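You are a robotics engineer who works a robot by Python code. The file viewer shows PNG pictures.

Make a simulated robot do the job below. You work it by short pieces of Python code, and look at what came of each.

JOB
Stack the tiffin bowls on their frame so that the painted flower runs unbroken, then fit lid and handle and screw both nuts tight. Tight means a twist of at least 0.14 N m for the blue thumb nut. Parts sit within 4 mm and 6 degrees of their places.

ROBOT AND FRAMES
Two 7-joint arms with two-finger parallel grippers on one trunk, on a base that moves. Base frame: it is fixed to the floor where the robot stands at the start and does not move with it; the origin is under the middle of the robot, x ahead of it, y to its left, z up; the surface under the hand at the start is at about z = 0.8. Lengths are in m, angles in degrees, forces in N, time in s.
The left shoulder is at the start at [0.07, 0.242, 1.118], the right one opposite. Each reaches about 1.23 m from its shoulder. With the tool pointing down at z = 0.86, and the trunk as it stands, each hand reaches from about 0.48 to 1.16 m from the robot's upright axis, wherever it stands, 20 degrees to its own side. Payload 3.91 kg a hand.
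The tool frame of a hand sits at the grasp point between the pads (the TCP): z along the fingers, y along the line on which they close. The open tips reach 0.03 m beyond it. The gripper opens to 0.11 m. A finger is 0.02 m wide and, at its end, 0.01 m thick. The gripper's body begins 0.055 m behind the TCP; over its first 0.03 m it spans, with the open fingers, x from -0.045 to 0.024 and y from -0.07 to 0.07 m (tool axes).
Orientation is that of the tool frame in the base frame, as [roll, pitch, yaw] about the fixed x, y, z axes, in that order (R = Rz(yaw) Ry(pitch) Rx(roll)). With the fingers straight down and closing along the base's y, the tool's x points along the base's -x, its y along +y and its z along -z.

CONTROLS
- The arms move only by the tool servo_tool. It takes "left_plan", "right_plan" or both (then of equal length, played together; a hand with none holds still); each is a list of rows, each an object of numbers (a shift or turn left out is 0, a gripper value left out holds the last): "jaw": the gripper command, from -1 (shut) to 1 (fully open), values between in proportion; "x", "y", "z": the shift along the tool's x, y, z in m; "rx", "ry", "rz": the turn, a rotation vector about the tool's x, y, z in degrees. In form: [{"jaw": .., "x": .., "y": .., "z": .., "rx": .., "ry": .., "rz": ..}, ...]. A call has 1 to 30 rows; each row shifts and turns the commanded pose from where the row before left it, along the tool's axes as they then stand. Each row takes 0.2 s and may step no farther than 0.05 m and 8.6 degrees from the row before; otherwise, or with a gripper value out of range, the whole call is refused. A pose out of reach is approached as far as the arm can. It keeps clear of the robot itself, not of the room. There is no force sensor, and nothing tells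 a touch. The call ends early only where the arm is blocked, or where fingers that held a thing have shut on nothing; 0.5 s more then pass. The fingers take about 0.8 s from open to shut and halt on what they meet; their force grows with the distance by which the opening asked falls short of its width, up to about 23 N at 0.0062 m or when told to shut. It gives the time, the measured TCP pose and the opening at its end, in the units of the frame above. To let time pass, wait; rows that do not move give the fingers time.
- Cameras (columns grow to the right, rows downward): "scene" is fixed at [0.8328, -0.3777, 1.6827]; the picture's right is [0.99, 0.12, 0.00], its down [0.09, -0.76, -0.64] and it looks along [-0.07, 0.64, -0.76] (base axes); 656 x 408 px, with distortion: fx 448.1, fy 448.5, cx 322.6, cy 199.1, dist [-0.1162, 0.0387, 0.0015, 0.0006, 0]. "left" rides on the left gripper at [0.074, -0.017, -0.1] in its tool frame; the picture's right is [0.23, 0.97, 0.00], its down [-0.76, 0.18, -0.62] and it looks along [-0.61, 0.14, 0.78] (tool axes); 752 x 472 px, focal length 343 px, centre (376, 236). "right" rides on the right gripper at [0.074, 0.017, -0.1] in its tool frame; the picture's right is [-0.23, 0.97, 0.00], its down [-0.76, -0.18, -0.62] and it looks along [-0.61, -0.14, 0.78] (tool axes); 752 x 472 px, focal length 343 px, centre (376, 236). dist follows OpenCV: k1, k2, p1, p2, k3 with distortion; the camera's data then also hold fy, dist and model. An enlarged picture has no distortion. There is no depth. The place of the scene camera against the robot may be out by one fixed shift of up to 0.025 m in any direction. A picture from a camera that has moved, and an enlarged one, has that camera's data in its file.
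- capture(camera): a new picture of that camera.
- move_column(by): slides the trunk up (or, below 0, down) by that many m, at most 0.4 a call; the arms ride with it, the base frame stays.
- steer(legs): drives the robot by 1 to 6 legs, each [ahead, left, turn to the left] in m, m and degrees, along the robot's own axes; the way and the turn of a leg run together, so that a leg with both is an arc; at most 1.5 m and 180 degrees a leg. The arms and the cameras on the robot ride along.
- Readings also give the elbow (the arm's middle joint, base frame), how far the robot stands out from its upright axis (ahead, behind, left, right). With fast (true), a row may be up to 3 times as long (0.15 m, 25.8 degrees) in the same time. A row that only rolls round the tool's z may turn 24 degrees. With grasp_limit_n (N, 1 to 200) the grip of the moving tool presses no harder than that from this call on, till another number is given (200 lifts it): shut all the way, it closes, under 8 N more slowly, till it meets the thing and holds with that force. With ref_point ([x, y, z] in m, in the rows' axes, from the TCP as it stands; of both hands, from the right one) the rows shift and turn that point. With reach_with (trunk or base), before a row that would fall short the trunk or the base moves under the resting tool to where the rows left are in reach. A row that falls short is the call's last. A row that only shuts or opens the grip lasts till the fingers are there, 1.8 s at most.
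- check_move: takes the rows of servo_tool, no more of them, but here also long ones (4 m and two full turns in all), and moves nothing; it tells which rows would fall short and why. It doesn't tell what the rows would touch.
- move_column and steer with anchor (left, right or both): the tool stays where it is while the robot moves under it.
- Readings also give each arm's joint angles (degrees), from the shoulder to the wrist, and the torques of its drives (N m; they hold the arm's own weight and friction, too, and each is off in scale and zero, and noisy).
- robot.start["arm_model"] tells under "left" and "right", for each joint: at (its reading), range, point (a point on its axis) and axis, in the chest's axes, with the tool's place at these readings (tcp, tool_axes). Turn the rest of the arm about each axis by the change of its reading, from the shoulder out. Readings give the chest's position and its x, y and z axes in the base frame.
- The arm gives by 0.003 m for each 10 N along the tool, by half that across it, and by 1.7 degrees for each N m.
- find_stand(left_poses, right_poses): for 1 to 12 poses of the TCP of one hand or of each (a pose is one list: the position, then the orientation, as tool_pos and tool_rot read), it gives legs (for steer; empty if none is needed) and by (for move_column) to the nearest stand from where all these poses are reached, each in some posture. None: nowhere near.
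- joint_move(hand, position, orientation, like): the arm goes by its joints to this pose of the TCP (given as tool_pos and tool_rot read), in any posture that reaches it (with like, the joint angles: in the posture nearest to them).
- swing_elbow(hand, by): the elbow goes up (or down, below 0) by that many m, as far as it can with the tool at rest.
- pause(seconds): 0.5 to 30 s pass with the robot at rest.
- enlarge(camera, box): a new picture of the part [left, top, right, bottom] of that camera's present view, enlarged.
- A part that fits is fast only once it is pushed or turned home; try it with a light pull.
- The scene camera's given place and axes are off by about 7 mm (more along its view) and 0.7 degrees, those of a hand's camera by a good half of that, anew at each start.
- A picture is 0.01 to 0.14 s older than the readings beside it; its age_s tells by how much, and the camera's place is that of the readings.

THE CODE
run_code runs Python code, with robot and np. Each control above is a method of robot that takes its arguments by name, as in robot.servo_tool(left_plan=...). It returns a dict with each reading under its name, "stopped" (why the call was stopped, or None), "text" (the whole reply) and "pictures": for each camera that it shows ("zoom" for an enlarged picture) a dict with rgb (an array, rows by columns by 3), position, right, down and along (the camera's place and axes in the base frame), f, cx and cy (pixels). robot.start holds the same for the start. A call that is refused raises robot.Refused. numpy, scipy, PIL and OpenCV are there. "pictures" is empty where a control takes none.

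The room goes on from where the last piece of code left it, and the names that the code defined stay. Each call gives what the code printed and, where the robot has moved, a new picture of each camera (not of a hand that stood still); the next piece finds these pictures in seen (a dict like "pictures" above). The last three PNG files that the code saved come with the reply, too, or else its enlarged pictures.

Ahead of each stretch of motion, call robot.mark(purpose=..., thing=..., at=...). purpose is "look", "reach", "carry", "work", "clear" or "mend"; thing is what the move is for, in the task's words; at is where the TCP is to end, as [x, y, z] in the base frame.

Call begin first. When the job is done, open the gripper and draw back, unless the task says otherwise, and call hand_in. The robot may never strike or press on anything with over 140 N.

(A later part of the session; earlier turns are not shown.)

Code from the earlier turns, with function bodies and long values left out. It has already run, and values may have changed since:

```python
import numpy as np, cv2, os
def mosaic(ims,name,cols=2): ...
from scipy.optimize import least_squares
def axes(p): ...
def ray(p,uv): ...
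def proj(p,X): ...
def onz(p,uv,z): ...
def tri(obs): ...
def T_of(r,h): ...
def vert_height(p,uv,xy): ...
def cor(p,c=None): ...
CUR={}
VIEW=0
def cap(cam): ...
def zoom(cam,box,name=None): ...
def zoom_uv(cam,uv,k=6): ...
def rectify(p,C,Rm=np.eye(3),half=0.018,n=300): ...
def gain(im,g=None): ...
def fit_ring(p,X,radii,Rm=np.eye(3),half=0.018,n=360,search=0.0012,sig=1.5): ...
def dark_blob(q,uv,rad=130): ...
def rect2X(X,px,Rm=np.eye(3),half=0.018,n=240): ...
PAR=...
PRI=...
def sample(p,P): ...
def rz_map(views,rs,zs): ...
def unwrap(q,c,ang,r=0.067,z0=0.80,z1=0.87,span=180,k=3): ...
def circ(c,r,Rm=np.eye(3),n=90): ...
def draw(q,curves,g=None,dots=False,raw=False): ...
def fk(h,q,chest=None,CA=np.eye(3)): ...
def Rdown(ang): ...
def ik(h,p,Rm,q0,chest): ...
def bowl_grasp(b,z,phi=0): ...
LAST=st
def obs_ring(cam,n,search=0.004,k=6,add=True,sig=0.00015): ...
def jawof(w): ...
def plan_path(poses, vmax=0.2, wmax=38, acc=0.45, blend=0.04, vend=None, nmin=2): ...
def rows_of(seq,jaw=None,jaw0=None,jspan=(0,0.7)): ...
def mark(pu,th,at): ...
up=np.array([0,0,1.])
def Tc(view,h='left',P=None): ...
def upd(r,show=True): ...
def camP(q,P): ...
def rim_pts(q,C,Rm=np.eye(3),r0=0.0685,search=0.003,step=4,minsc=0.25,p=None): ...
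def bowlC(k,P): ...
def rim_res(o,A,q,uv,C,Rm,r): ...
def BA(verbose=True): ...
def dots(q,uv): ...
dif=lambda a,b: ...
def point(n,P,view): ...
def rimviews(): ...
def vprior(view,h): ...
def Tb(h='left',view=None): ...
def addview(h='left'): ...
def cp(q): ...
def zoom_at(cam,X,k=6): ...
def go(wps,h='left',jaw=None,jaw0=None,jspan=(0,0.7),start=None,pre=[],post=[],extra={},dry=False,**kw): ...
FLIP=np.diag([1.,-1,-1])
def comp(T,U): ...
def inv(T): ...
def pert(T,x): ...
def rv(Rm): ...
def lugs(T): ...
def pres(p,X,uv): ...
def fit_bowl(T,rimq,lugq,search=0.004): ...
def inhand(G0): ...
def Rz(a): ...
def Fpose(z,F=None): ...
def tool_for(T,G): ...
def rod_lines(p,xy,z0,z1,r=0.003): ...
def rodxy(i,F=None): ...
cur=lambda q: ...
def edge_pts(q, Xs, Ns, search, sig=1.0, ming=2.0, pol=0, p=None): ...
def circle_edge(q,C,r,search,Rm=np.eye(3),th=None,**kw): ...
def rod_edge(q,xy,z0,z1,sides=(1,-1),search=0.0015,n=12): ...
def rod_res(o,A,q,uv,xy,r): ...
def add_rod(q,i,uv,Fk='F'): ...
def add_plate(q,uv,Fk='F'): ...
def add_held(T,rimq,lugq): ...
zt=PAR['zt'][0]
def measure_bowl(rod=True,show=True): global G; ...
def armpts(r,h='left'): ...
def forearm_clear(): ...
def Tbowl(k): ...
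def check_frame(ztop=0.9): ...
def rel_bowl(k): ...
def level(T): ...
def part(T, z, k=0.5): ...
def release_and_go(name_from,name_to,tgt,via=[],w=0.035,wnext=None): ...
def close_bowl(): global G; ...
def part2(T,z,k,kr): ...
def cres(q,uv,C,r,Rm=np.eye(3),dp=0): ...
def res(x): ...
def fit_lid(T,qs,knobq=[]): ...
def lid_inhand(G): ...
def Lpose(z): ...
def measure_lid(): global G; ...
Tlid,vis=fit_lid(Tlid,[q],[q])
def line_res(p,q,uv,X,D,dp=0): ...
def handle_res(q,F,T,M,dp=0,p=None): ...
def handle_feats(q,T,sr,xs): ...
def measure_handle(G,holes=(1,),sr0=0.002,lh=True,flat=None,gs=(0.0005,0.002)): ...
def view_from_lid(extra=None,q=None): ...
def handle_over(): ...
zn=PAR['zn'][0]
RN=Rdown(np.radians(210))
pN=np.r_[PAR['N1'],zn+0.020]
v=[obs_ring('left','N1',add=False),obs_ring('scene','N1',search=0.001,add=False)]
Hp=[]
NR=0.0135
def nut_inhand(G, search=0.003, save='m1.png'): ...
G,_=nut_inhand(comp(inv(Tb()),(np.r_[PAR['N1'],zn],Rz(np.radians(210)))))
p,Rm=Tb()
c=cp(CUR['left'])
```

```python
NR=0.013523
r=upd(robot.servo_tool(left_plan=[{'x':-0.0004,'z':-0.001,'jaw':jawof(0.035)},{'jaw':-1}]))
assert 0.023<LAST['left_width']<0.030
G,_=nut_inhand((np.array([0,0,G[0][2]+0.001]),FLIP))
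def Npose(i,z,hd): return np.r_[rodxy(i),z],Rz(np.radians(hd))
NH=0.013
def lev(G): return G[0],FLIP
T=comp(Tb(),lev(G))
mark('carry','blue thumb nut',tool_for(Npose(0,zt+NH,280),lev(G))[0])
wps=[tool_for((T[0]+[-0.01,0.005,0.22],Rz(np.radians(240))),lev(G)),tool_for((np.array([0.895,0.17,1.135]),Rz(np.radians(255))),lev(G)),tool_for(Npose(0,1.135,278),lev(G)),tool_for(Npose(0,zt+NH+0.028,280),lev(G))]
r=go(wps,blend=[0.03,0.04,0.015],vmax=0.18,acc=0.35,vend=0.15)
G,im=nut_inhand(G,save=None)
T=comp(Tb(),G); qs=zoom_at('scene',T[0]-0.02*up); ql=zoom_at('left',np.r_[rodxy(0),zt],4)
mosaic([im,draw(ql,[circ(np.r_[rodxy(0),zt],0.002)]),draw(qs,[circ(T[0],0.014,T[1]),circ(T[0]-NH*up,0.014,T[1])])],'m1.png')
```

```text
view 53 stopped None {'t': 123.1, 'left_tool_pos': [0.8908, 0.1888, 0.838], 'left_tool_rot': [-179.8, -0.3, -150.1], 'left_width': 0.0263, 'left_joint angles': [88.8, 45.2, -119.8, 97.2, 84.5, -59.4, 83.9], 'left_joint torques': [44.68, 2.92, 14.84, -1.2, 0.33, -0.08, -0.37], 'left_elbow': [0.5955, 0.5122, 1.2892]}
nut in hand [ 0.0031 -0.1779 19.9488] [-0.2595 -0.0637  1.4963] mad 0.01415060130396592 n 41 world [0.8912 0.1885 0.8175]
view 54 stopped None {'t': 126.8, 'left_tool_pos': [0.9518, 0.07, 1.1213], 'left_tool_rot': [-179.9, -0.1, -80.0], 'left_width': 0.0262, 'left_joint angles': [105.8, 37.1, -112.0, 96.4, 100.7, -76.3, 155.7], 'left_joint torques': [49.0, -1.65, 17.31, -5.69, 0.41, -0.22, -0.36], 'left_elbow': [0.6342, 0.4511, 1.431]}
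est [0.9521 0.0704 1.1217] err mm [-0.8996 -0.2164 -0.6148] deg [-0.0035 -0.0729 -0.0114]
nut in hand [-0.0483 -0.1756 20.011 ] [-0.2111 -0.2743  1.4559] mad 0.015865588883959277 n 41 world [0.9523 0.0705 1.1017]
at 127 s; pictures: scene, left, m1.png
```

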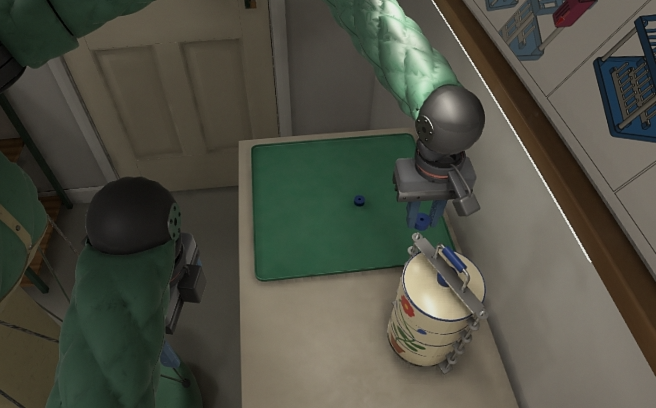

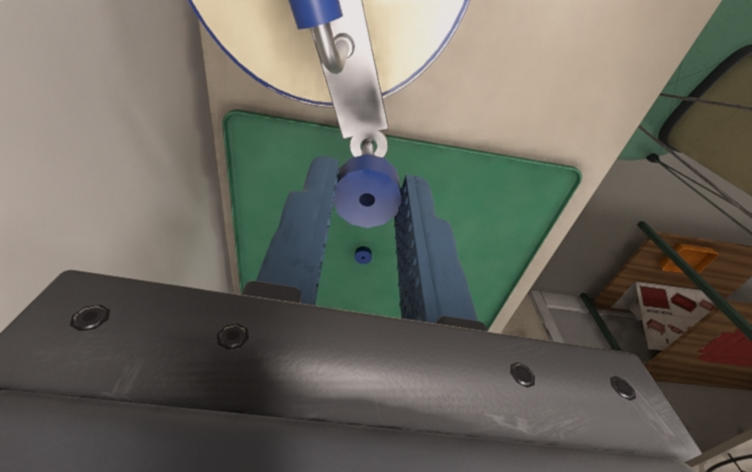

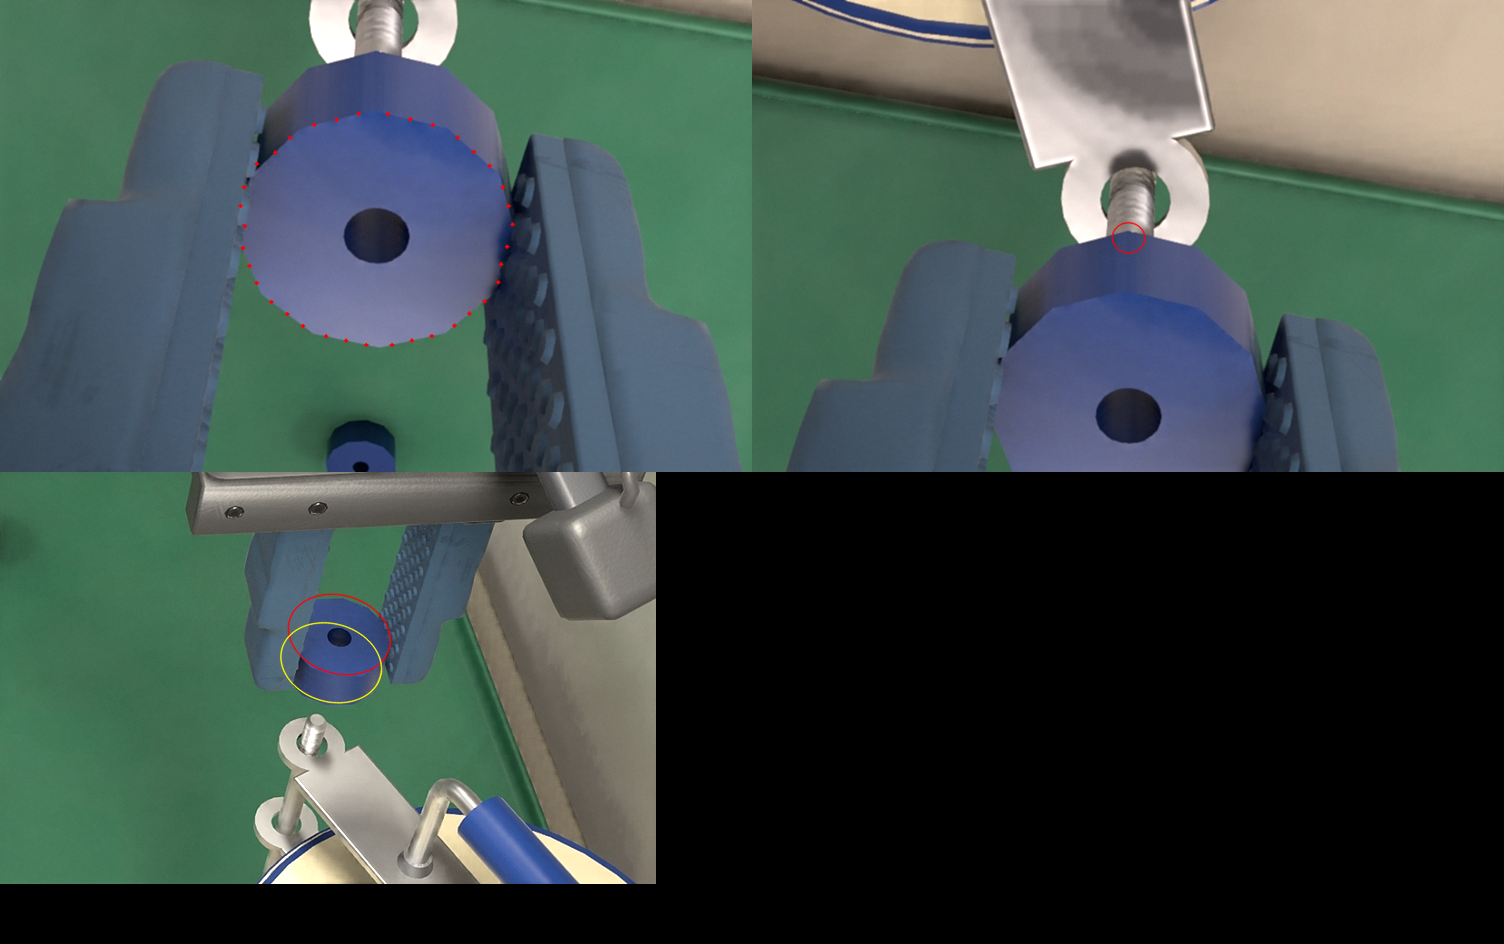

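```python
def nut_over(i,scene=True,lid=True,upd_G=True):
    global G
    addview(); k=('v','left',VIEW); ims=[]
    if upd_G: G,im=nut_inhand(G,save=None); ims.append(im)
    T=comp(Tb(),G); qs=zoom_at('scene',T[0]-0.005*up); ps=cp(qs); ex=None
    if scene:
        Xn,scl,v=fit_ring(ps,T[0],[0.0033],T[1],search=0.0025); uvh=proj(ps,Xn)[0]; print('scene hole scale',scl)
        ex=lambda P:pres(ps,comp(Tc(VIEW,'left',P),G)[0],uvh)/0.00015
    if lid:
        uv=proj(cp(CUR['left']),circ(Tlid[0],0.07)); uv=uv[(uv[:,0]>0)&(uv[:,0]<752)&(uv[:,1]>0)&(uv[:,1]<330)]
        box=[max(uv[:,0].min()-10,0),max(uv[:,1].min()-10,0),min(uv[:,0].max()+10,752),min(uv[:,1].max()+10,472)]
        ims.append(view_from_lid(ex,zoom('left',box)))
    elif ex:
        PAR[k]=least_squares(lambda x:np.r_[ex({k:x}),(x-PRI[k][0])/PRI[k][1]],PAR[k],x_scale=0.001).x
    T=comp(Tb(),G); bot=T[0]-NH*T[1][:,2]
    print('nut bottom - rod tip mm',(bot-np.r_[rodxy(i),zt])*1000,'tilt',T[1][:,2],'tcp',Tb()[0])
    ims.append(draw(qs,[circ(T[0],0.0033,T[1])])); mosaic(ims,'m1.png'); return T
T=nut_over(0)
ql=zoom_at('left',np.r_[rodxy(0),zt],6); uv=rod_edge(ql,rodxy(0),1.049,1.053,n=4,search=0.001); c=cp(ql); print(rod_res(c['position'],axes(c),ql,uv,rodxy(0),0.003)*1000)
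Xn,scl,v=fit_ring(c,Hp[0],[0.0045,0.0095],search=0.002); print((Xn-Hp[0])*1000,scl)
r=go([tool_for(Npose(0,zt+NH+0.003,280),lev(G))],vmax=0.04,acc=0.12,vend=0.06)
T=nut_over(0)
```

```text
nut in hand [-0.0479 -0.1761 20.0079] [-0.2132 -0.278   1.5255] mad 0.016719765400054206 n 41 world [0.9523 0.0705 1.1017]
scene hole scale 1.0014613778280048
n 25 corr [ 0.2136 -0.5941 -0.7186 -0.0539 -0.3762  0.1899] lid mad 0.09339130355812132 extra [ 0.5274 -0.0492]
nut bottom - rod tip mm [-0.7001 -0.7099 26.6079] tilt [ 0.0028 -0.0041  1.    ] tcp [0.9523 0.0698 1.121 ]
[-0.6844 -0.7676 -0.7177 -0.6844  0.8948  0.8118  0.6125  0.2968]
[-0.3042  0.0319  0.    ] 1.000223890615489
view 55 stopped None {'t': 128.1, 'left_tool_pos': [0.9524, 0.0695, 1.0978], 'left_tool_rot': [-179.9, -0.1, -80.1], 'left_width': 0.0262, 'left_joint angles': [104.2, 36.9, -112.3, 96.0, 99.4, -75.1, 155.9], 'left_joint torques': [49.95, -1.4, 16.54, -5.02, 0.3, -0.06, -0.29], 'left_elbow': [0.6382, 0.447, 1.4168]}
est [0.9534 0.0693 1.0974] err mm [ 0.3674 -1.269  -0.0486] deg [-0.0096 -0.1064 -0.077 ]
nut in hand [-0.0486 -0.1761 20.0131] [-0.2061 -0.3075  1.5113] mad 0.012559380582279761 n 41 world [0.9536 0.0694 1.0774]
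scene hole scale 1.0038688578841215
n 25 corr [ 0.1808 -0.0842  0.2936 -0.0597 -0.0721  0.005 ] lid mad 0.07940444341165977 extra [0.0178 0.0795]
nut bottom - rod tip mm [ 0.5547 -1.2987  3.2403] tilt [ 0.0025 -0.0045  1.    ] tcp [0.9536 0.0692 1.0977]
at 128 s; pictures: scene, left, m1.png
```

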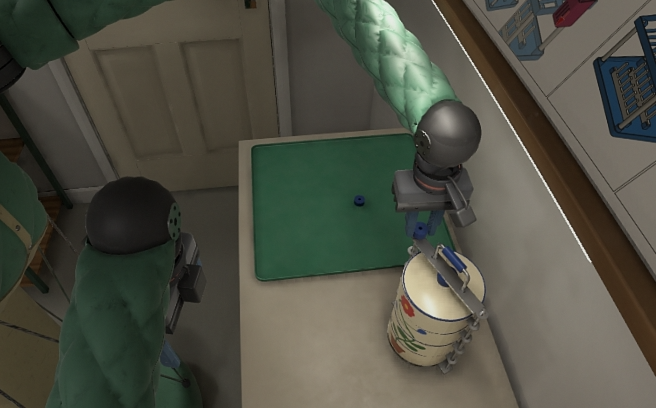

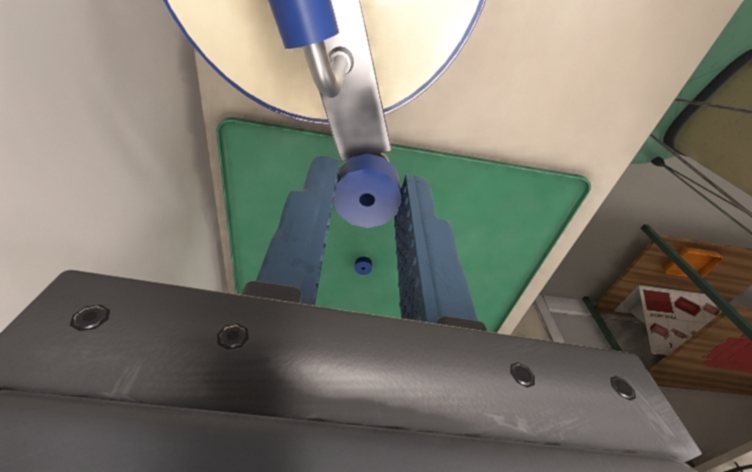

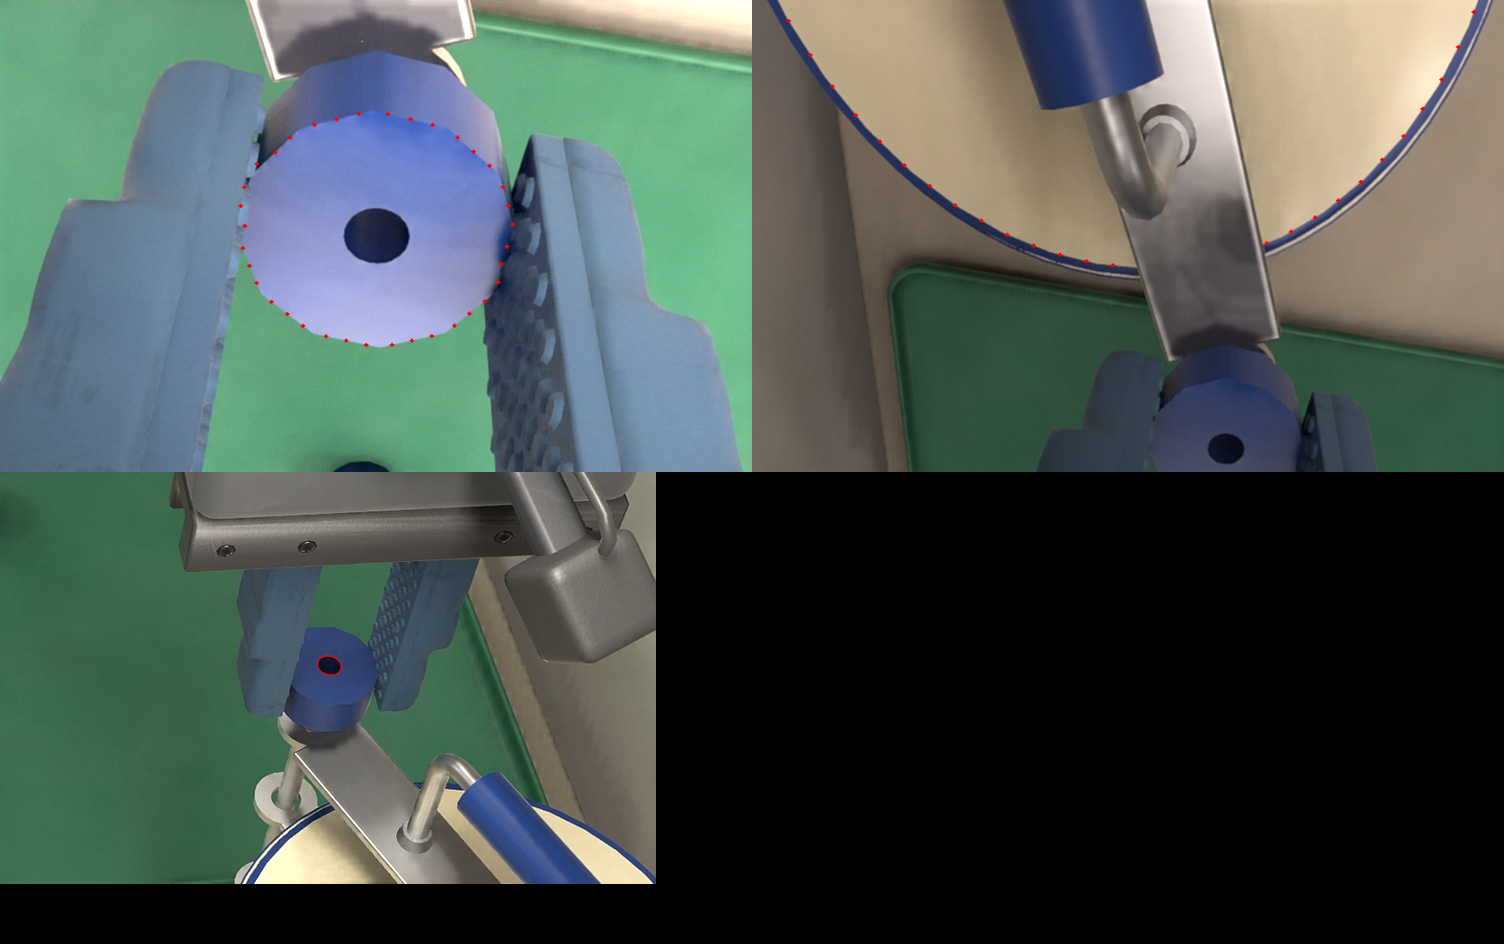

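```python
p,Rm=Tb()
r=go([(p+np.array([-0.0005,0.0014,-0.0015]),Rm),(p+np.array([-0.0005,0.0014,-0.0045]),Rm)],vmax=0.008,acc=0.04,blend=0.0005,post=[{}])
T=nut_over(0)
```

```text
view 56 stopped None {'t': 129.4, 'left_tool_pos': [0.9528, 0.0708, 1.0938], 'left_tool_rot': [-179.9, -0.1, -80.0], 'left_width': 0.0262, 'left_joint angles': [103.9, 37.1, -112.3, 96.2, 99.0, -74.9, 156.0], 'left_joint torques': [48.75, -2.01, 17.13, -5.03, 0.47, 0.01, -0.41], 'left_elbow': [0.6349, 0.4483, 1.4137]}
est [0.9522 0.0712 1.094 ] err mm [-0.8974  0.6106  0.8594] deg [-0.0001  0.0185  0.0836]
nut in hand [-0.0768 -0.1691 20.0625] [-0.2267 -0.3754  1.7005] mad 0.0070956700477988605 n 41 world [0.9523 0.0713 1.074 ]
scene hole scale 0.9974793632212057
n 25 corr [ 0.2961 -0.5772 -0.6453  0.0542 -0.088   0.0961] lid mad 0.06654136517884879 extra [-0.0063 -0.5861]
nut bottom - rod tip mm [-0.5732  0.1777 -1.0948] tilt [ 0.0033 -0.0057  1.    ] tcp [0.9525 0.0706 1.0934]
at 129 s; pictures: scene, left, m1.png
```

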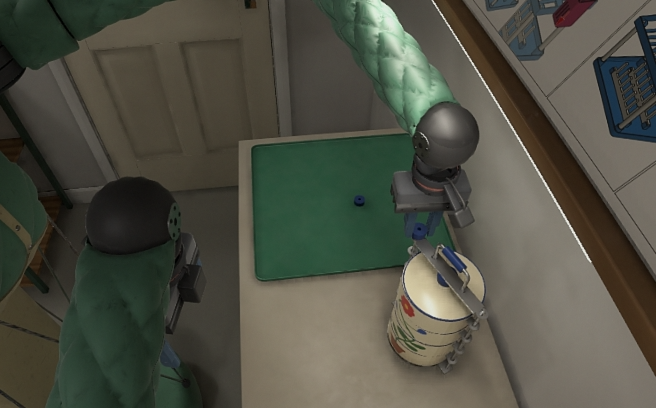

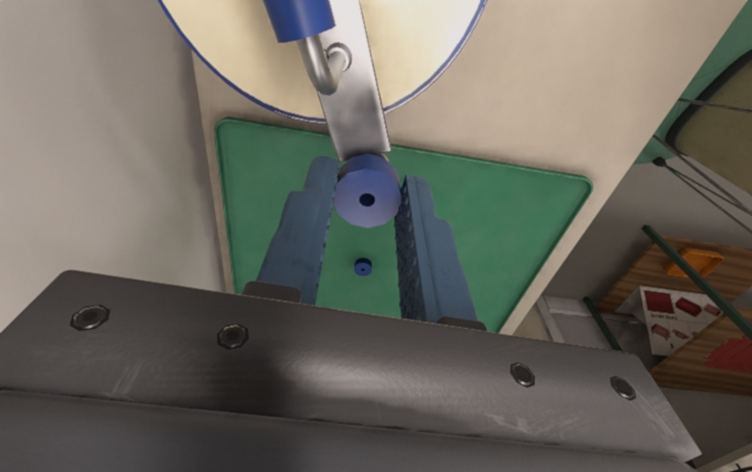

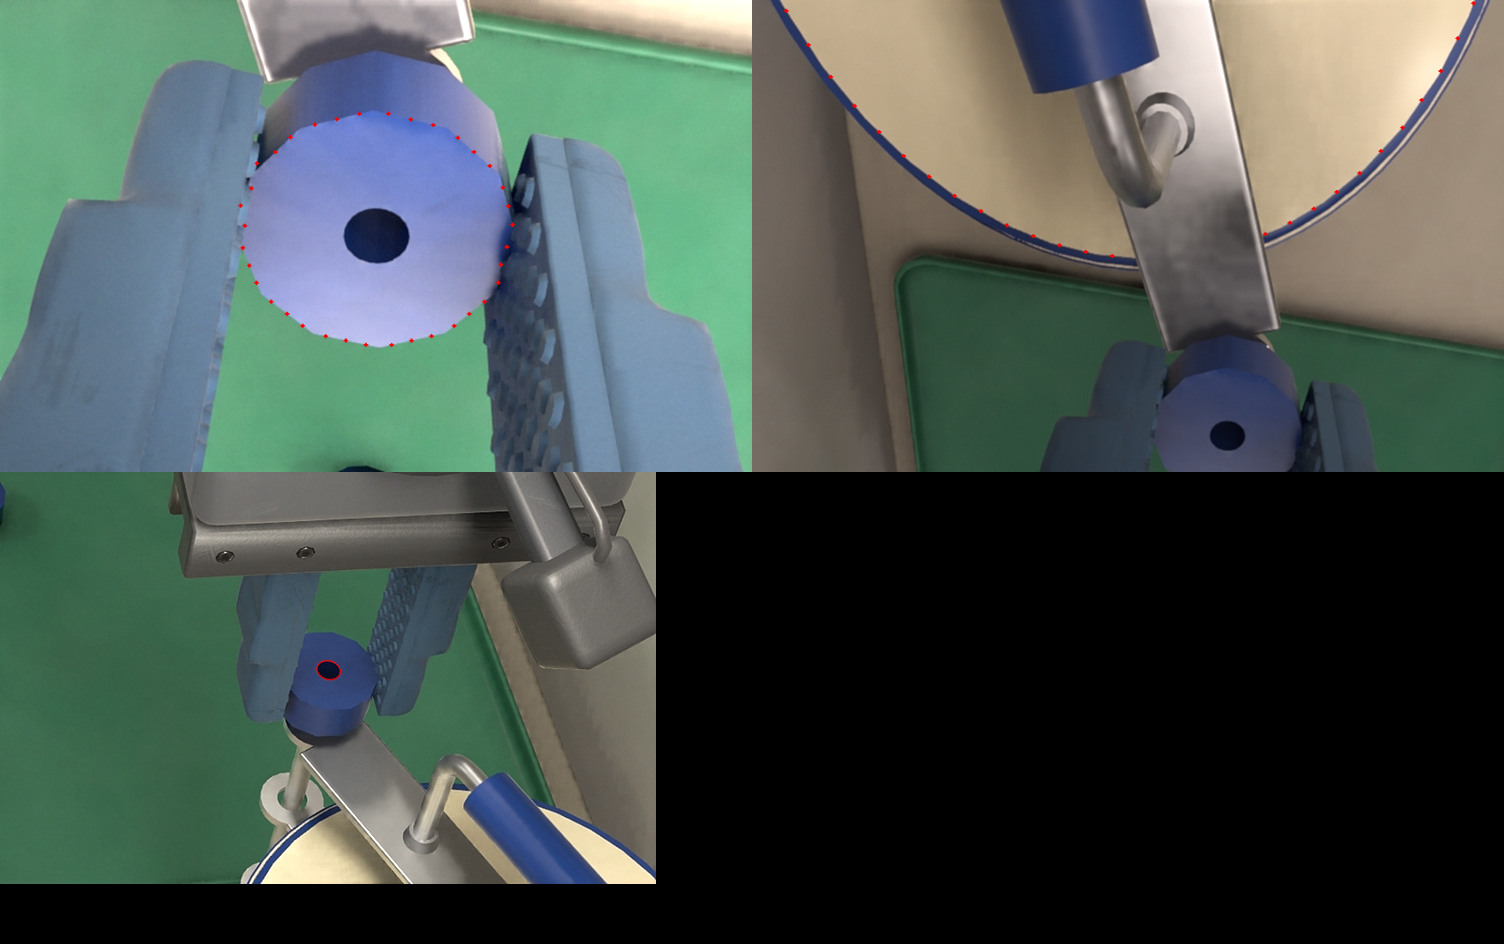

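```python
p,Rm=Tb()
mark('work','blue thumb nut',np.r_[rodxy(0),1.0515+NH+0.02])
r=go([(p+np.array([0.0003,0,-0.0035]),Rm)],vmax=0.008,acc=0.04,post=[{}])
T=nut_over(0)
```

```text
view 57 stopped None {'t': 130.7, 'left_tool_pos': [0.9524, 0.0715, 1.0892], 'left_tool_rot': [-179.9, -0.2, -80.1], 'left_width': 0.0263, 'left_joint angles': [103.6, 37.1, -112.3, 96.2, 98.8, -74.6, 156.0], 'left_joint torques': [49.02, 0.45, 15.96, -3.95, 0.6, -0.37, -0.3], 'left_elbow': [0.6368, 0.449, 1.413]}
est [0.9522 0.0713 1.0892] err mm [-0.5407  0.6403 -0.6469] deg [-0.0736 -0.0351 -0.0558]
nut in hand [-0.052  -0.1655 20.1313] [-0.1997 -0.2817  1.5263] mad 0.008464494848916745 n 41 world [0.9524 0.0713 1.0691]
scene hole scale 1.000278141275131
n 25 corr [ 0.5991 -0.3804  0.0086 -0.1433 -0.1803  0.0651] lid mad 0.10174641416754726 extra [0.3772 1.5806]
nut bottom - rod tip mm [-0.1782  0.345  -5.302 ] tilt [ 0.0017 -0.0027  1.    ] tcp [0.9528 0.0709 1.0892]
at 131 s; pictures: scene, left, m1.png
```

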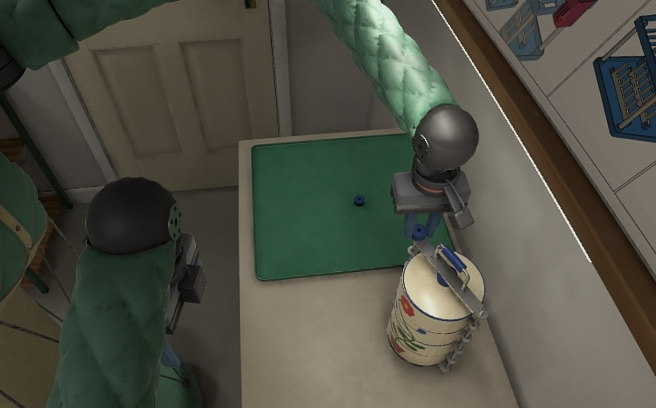

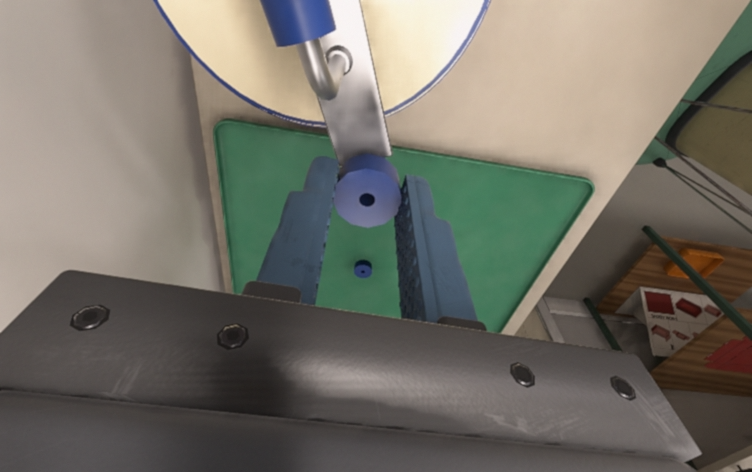

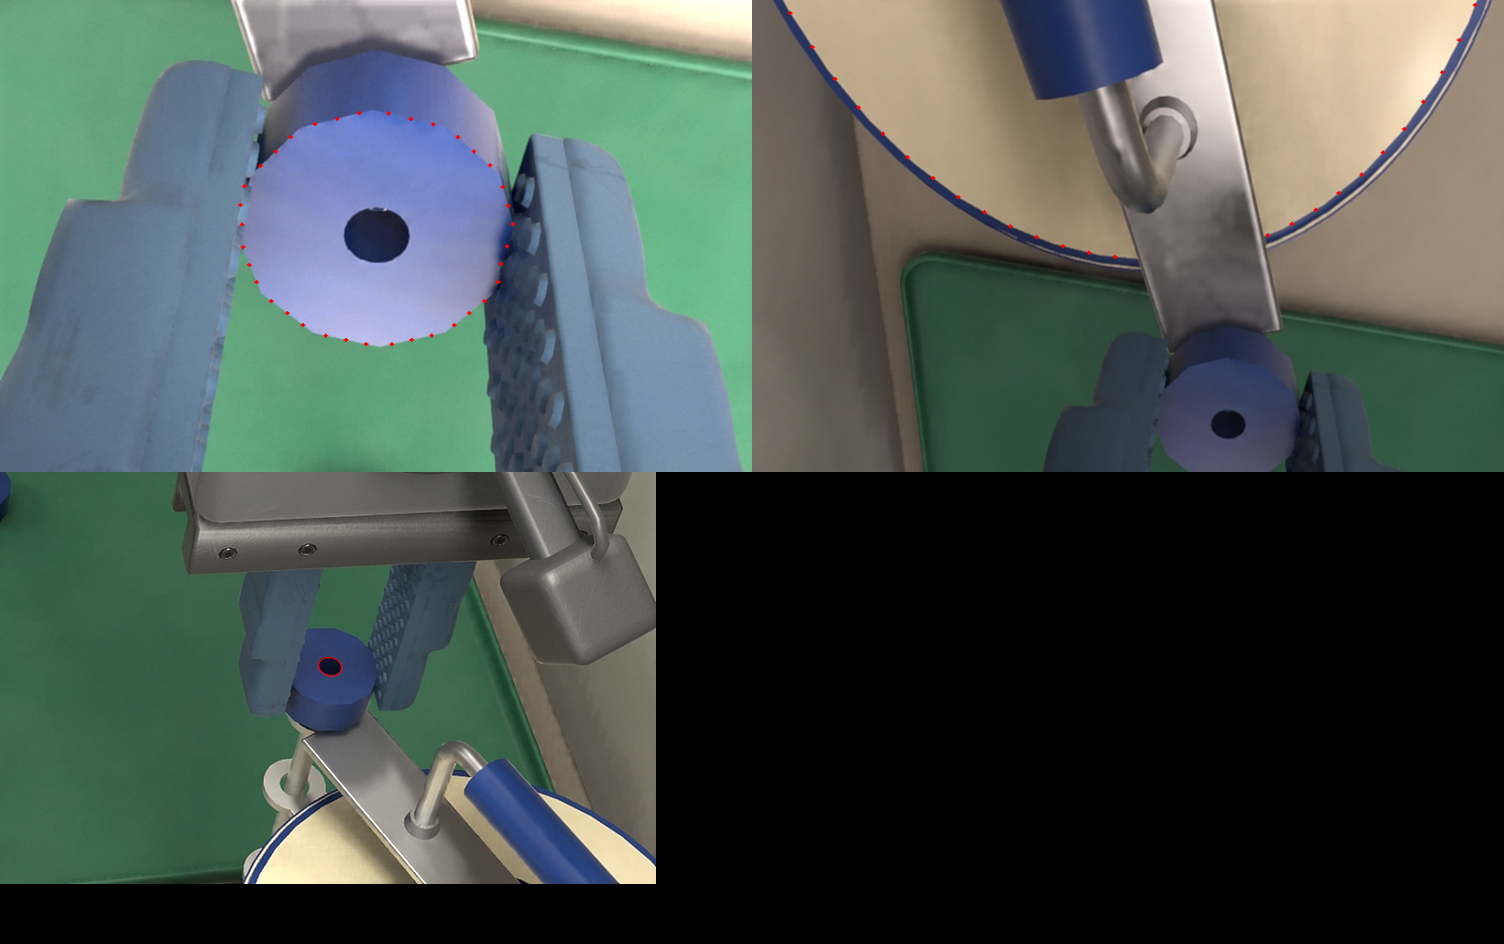

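```python
r=upd(robot.servo_tool(left_plan=[{'z':0.0012},{'z':0.001},{}]))
T=nut_over(0)
```

```text
view 58 stopped None {'t': 131.4, 'left_tool_pos': [0.9522, 0.0715, 1.0892], 'left_tool_rot': [-179.8, -0.2, -80.0], 'left_width': 0.0262, 'left_joint angles': [103.6, 37.2, -112.3, 96.3, 98.7, -74.6, 156.0], 'left_joint torques': [45.06, -1.47, 14.0, -3.59, 0.82, -0.31, -0.33], 'left_elbow': [0.6368, 0.449, 1.413]}
nut in hand [-0.0937 -0.1741 20.2031] [-0.2143 -0.3595  1.4611] mad 0.01326477037266044 n 41 world [0.9522 0.0714 1.069 ]
scene hole scale 1.0023957841436952
n 25 corr [ 0.6267 -0.4395 -0.0566 -0.1267 -0.2132  0.0995] lid mad 0.10161742865524849 extra [0.4394 2.2882]
nut bottom - rod tip mm [-0.3069  0.3579 -5.4503] tilt [ 0.0008 -0.0042  1.    ] tcp [0.9526 0.0708 1.0892]
at 131 s; pictures: scene, m1.png
```

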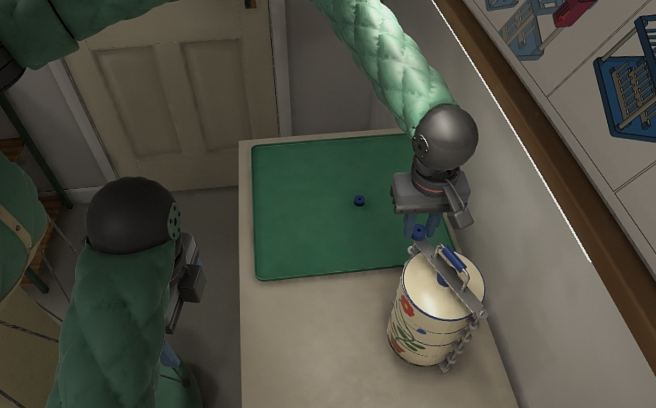

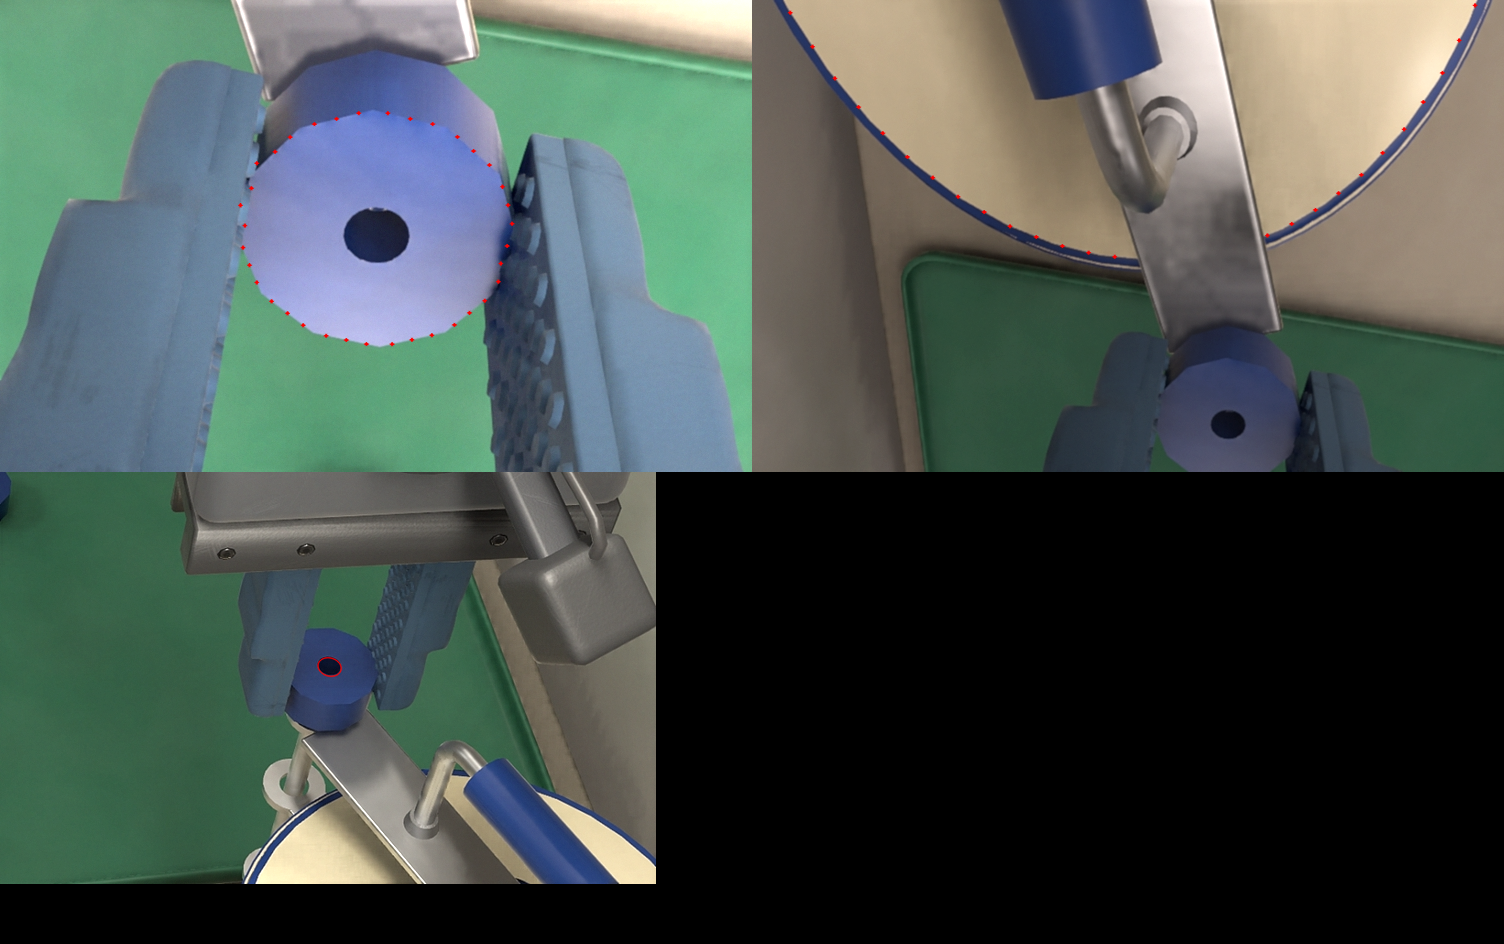

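```python
def turn(deg,dz=0,rate=18,post=[],extra={},pre=[]):
    n=max(2,int(np.ceil(abs(deg)/rate))+2); w=np.minimum(1,np.minimum(np.arange(n)+0.5,n-np.arange(n)-0.5)/2); w=w/w.sum()
    rows=[]
    for x in w:
        rows.append({'rz':round(float(deg*x),4)})
        if dz and abs(deg*x)<=8.5: rows[-1]['z']=0
    zr=[r_ for r_ in rows if 'z' in r_]
    for r_ in zr: r_['z']=dz/len(zr)
    return upd(robot.servo_tool(left_plan=pre+rows+post,**extra))
print([k for k in robot.capture(camera='left')])
r=turn(180)
T=nut_over(0,scene=False,lid=False)
```

```text
['stopped', 'text', 'taken', 'pictures']
view 59 stopped None {'t': 134.2, 'left_tool_pos': [0.9529, 0.0719, 1.0895], 'left_tool_rot': [-180.0, 0.0, 99.9], 'left_width': 0.0262, 'left_joint angles': [98.8, 38.4, -105.6, 96.0, 95.4, -78.9, -23.7], 'left_joint torques': [45.05, 1.1, 14.82, -3.56, -0.15, 0.0, -0.19], 'left_elbow': [0.6353, 0.4597, 1.379]}
nut in hand [-0.0411 -0.1535 20.1206] [-0.0252  0.1012  1.3373] mad 0.014290549882989972 n 41 world [0.9531 0.0711 1.0696]
nut bottom - rod tip mm [-0.0392  0.5213 -4.784 ] tilt [-0.0018 -0.0012  1.    ] tcp [0.9532 0.0712 1.0897]
at 134 s; pictures: scene, left, m1.png
```

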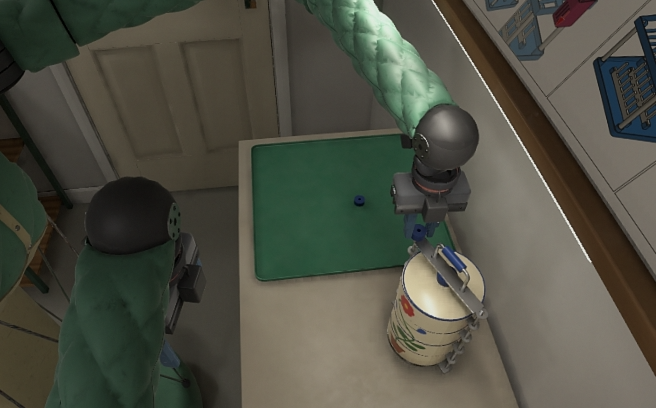

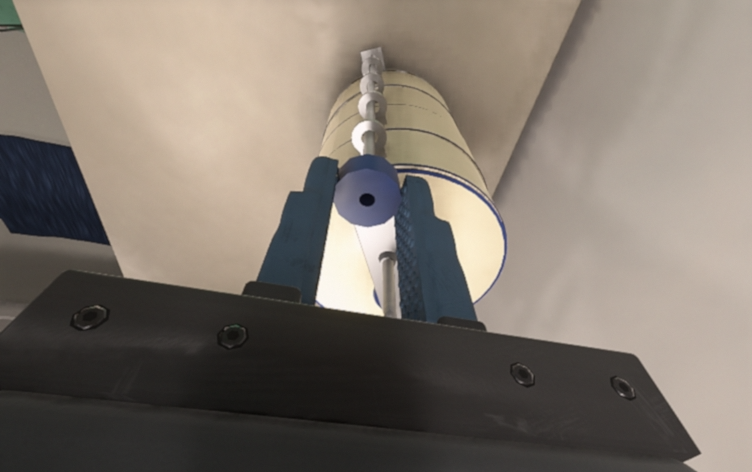

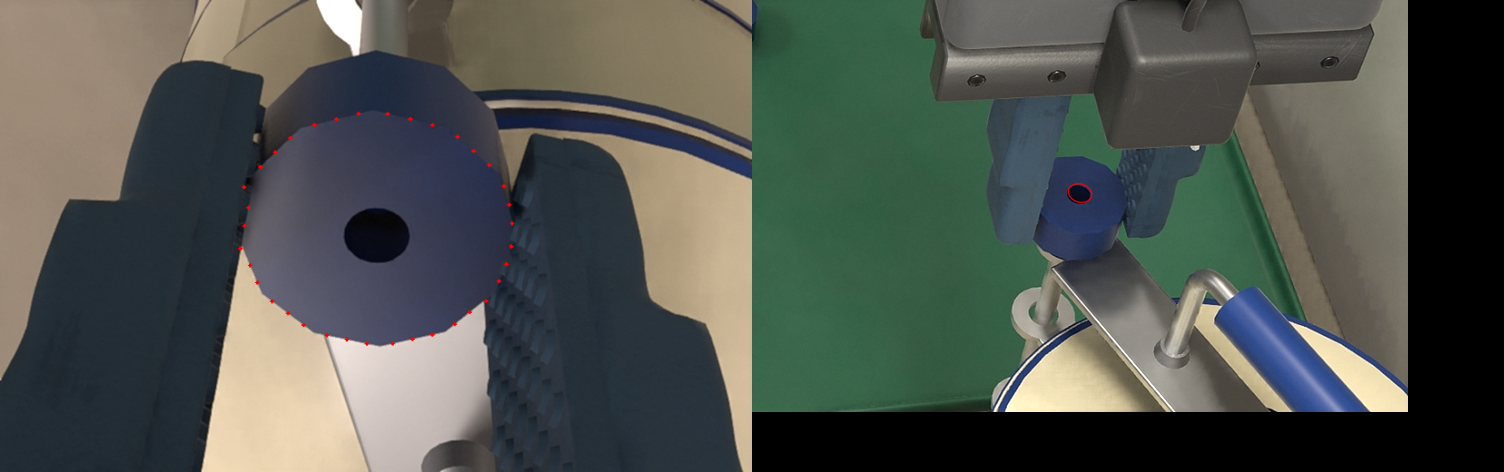

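```python
def nut_z(i,z0):
    X=np.r_[rodxy(i),z0]; qs=zoom_at('scene',np.r_[rodxy(i),1.06]); ps=cp(qs)
    Xn,scl,v=fit_ring(ps,X,[0.0033],search=0.003); P=vert_height(ps,proj(ps,Xn)[0],rodxy(i)); print('nut top z',round(P[2],5),'side',(P[:2]-rodxy(i))*1000,'scale',round(scl,3)); return P[2],qs
z,qs=nut_z(0,1.069)
# what view 58 implied
T58=comp(Tb(view=58),(np.array([-0.0937,-0.1741,20.2031])/1000,FLIP)); ps=cp(qs); X58=T58[0]-axes(ps)[:,:2]@np.array([0.4394,2.2882])*0.00015
print(vert_height(ps,proj(ps,X58)[0],rodxy(0)))
q=zoom_at('left',T[0],6); mosaic([gain(q['rgb'],3),cv2.resize(gain(qs['rgb'])[100:306,164:492],None,fx=2,fy=2,interpolation=cv2.INTER_CUBIC)],'m1.png')
```

```text
nut top z 1.06938 side [-0.5276  0.1355] scale 1.003
[0.9527 0.0708 1.0697]
at 134 s; pictures: m1.png
```

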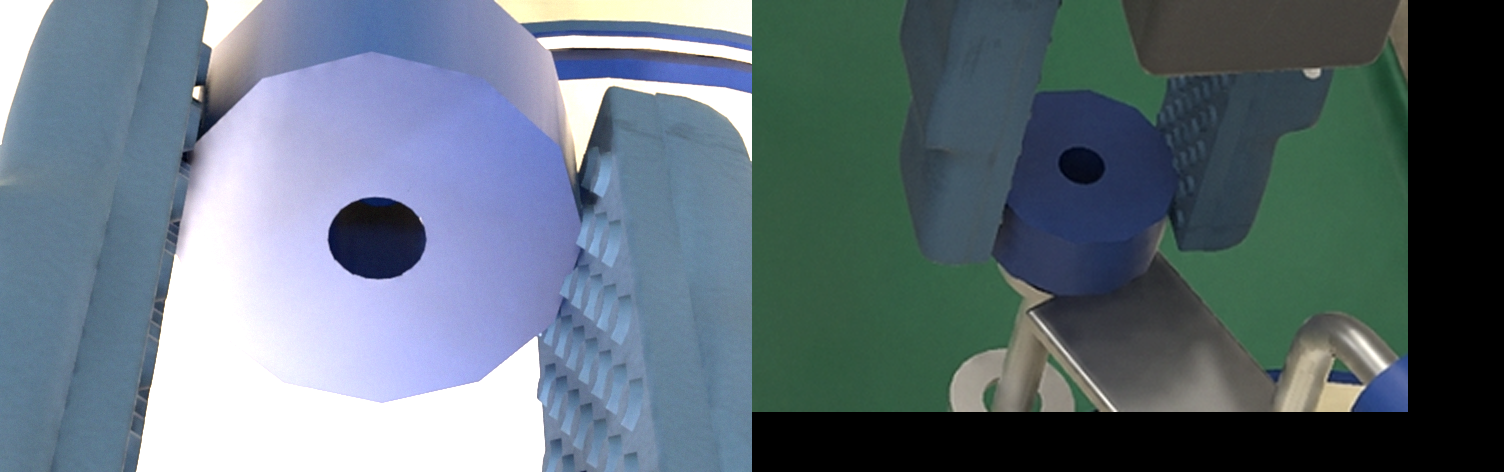

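```python
r=turn(140)
T=nut_over(0,scene=False,lid=False)
z,qs=nut_z(0,1.069)
q=zoom_at('left',T[0],6); mosaic([gain(q['rgb'],2),cv2.resize(gain(qs['rgb'])[100:306,164:492],None,fx=2,fy=2,interpolation=cv2.INTER_CUBIC)],'m1.png')
```

```text
view 60 stopped None {'t': 136.5, 'left_tool_pos': [0.9529, 0.0714, 1.089], 'left_tool_rot': [-179.8, -0.3, -40.2], 'left_width': 0.0262, 'left_joint angles': [96.1, 39.0, -101.9, 96.3, 93.1, -81.0, -163.5], 'left_joint torques': [45.94, 2.03, 15.32, -1.12, 0.76, -0.41, -0.24], 'left_elbow': [0.6328, 0.4644, 1.3591]}
nut in hand [ 0.0662 -0.1726 19.9379] [-0.1144 -0.0082  1.2104] mad 0.015391462362493794 n 41 world [0.9526 0.0712 1.0682]
nut bottom - rod tip mm [-0.5504  0.567  -6.1926] tilt [-0.0033  0.0031  1.    ] tcp [0.9523 0.0712 1.0881]
nut top z 1.0693 side [-0.9187  0.2352] scale 1.016
at 136 s; pictures: scene, left, m1.png
```

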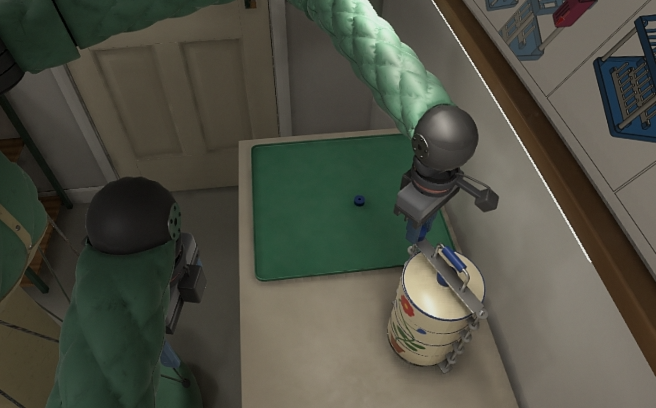

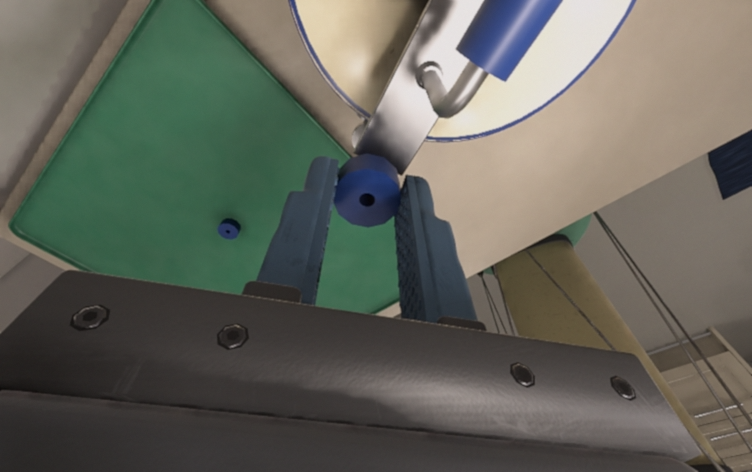

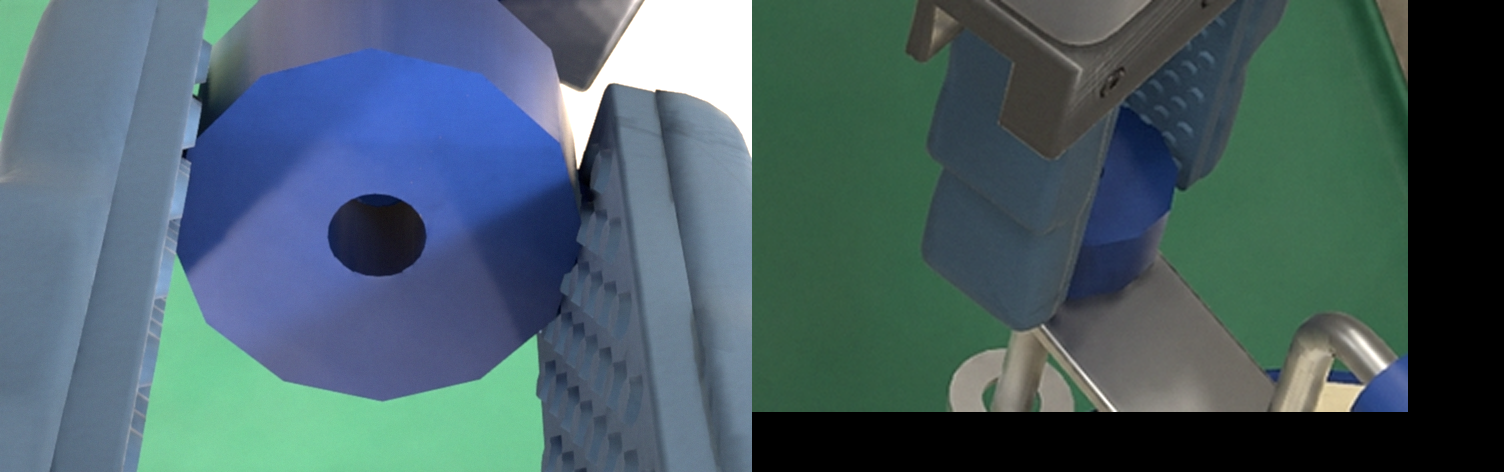

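```python
def rewind(deg,dz=0):
    return turn(-deg,rate=23,pre=[{'jaw':jawof(0.037),'z':dz},{}])
r=rewind(328,dz=-0.0005)
z,qs=nut_z(0,1.0685)
def nut_any(z0):
    # nut pose in the hand when its turn angle is unknown
    Tt=Tb(); X=np.r_[rodxy(ROD),z0]; q=zoom_at('left',X,4); p=cp(q); Xn,scl,v=fit_ring(p,X,[0.0033],search=0.003)
    R0=Tt[1]@FLIP; th=np.arange(0,360,2); uv=circle_edge(q,Xn,0.01375,0.0008,R0,th=th,ming=1.2)
    Y=np.array([onz(p,u,z0) for u in uv])-Xn; Y=Y@R0; a=np.arctan2(Y[:,1],Y[:,0]); rr=np.hypot(Y[:,0],Y[:,1]); rr=np.clip(rr-np.median(rr),-0.0003,0.0004)
    ph=np.angle(-((rr-rr.mean())*np.exp(12j*a)).sum())/12
    return nut_inhand(comp(inv(Tt),(Xn,R0@Rz(ph))),search=0.0008,save=None)
ROD=0
G,im=nut_any(z)
mosaic([im,cv2.resize(gain(qs['rgb'])[100:306,164:492],None,fx=2,fy=2,interpolation=cv2.INTER_CUBIC)],'m1.png')
```

```text
view 61 stopped None {'t': 141.6, 'left_tool_pos': [0.9515, 0.071, 1.0889], 'left_tool_rot': [-179.9, 0.4, -72.2], 'left_width': 0.0375, 'left_joint angles': [104.0, 36.9, -112.9, 96.1, 99.2, -74.7, 163.8], 'left_joint torques': [48.62, -1.03, 16.27, -4.0, 0.23, -0.15, -0.35], 'left_elbow': [0.6379, 0.4505, 1.4153]}
nut top z 1.06901 side [-0.4974  0.1278] scale 0.998
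nut in hand [ 0.9864 -0.6852 20.2051] [-0.0834  0.285  -0.8974] mad 0.0064596465236960166 n 41 world [0.9527 0.0708 1.069 ]
at 142 s; pictures: scene, left, m1.png
```

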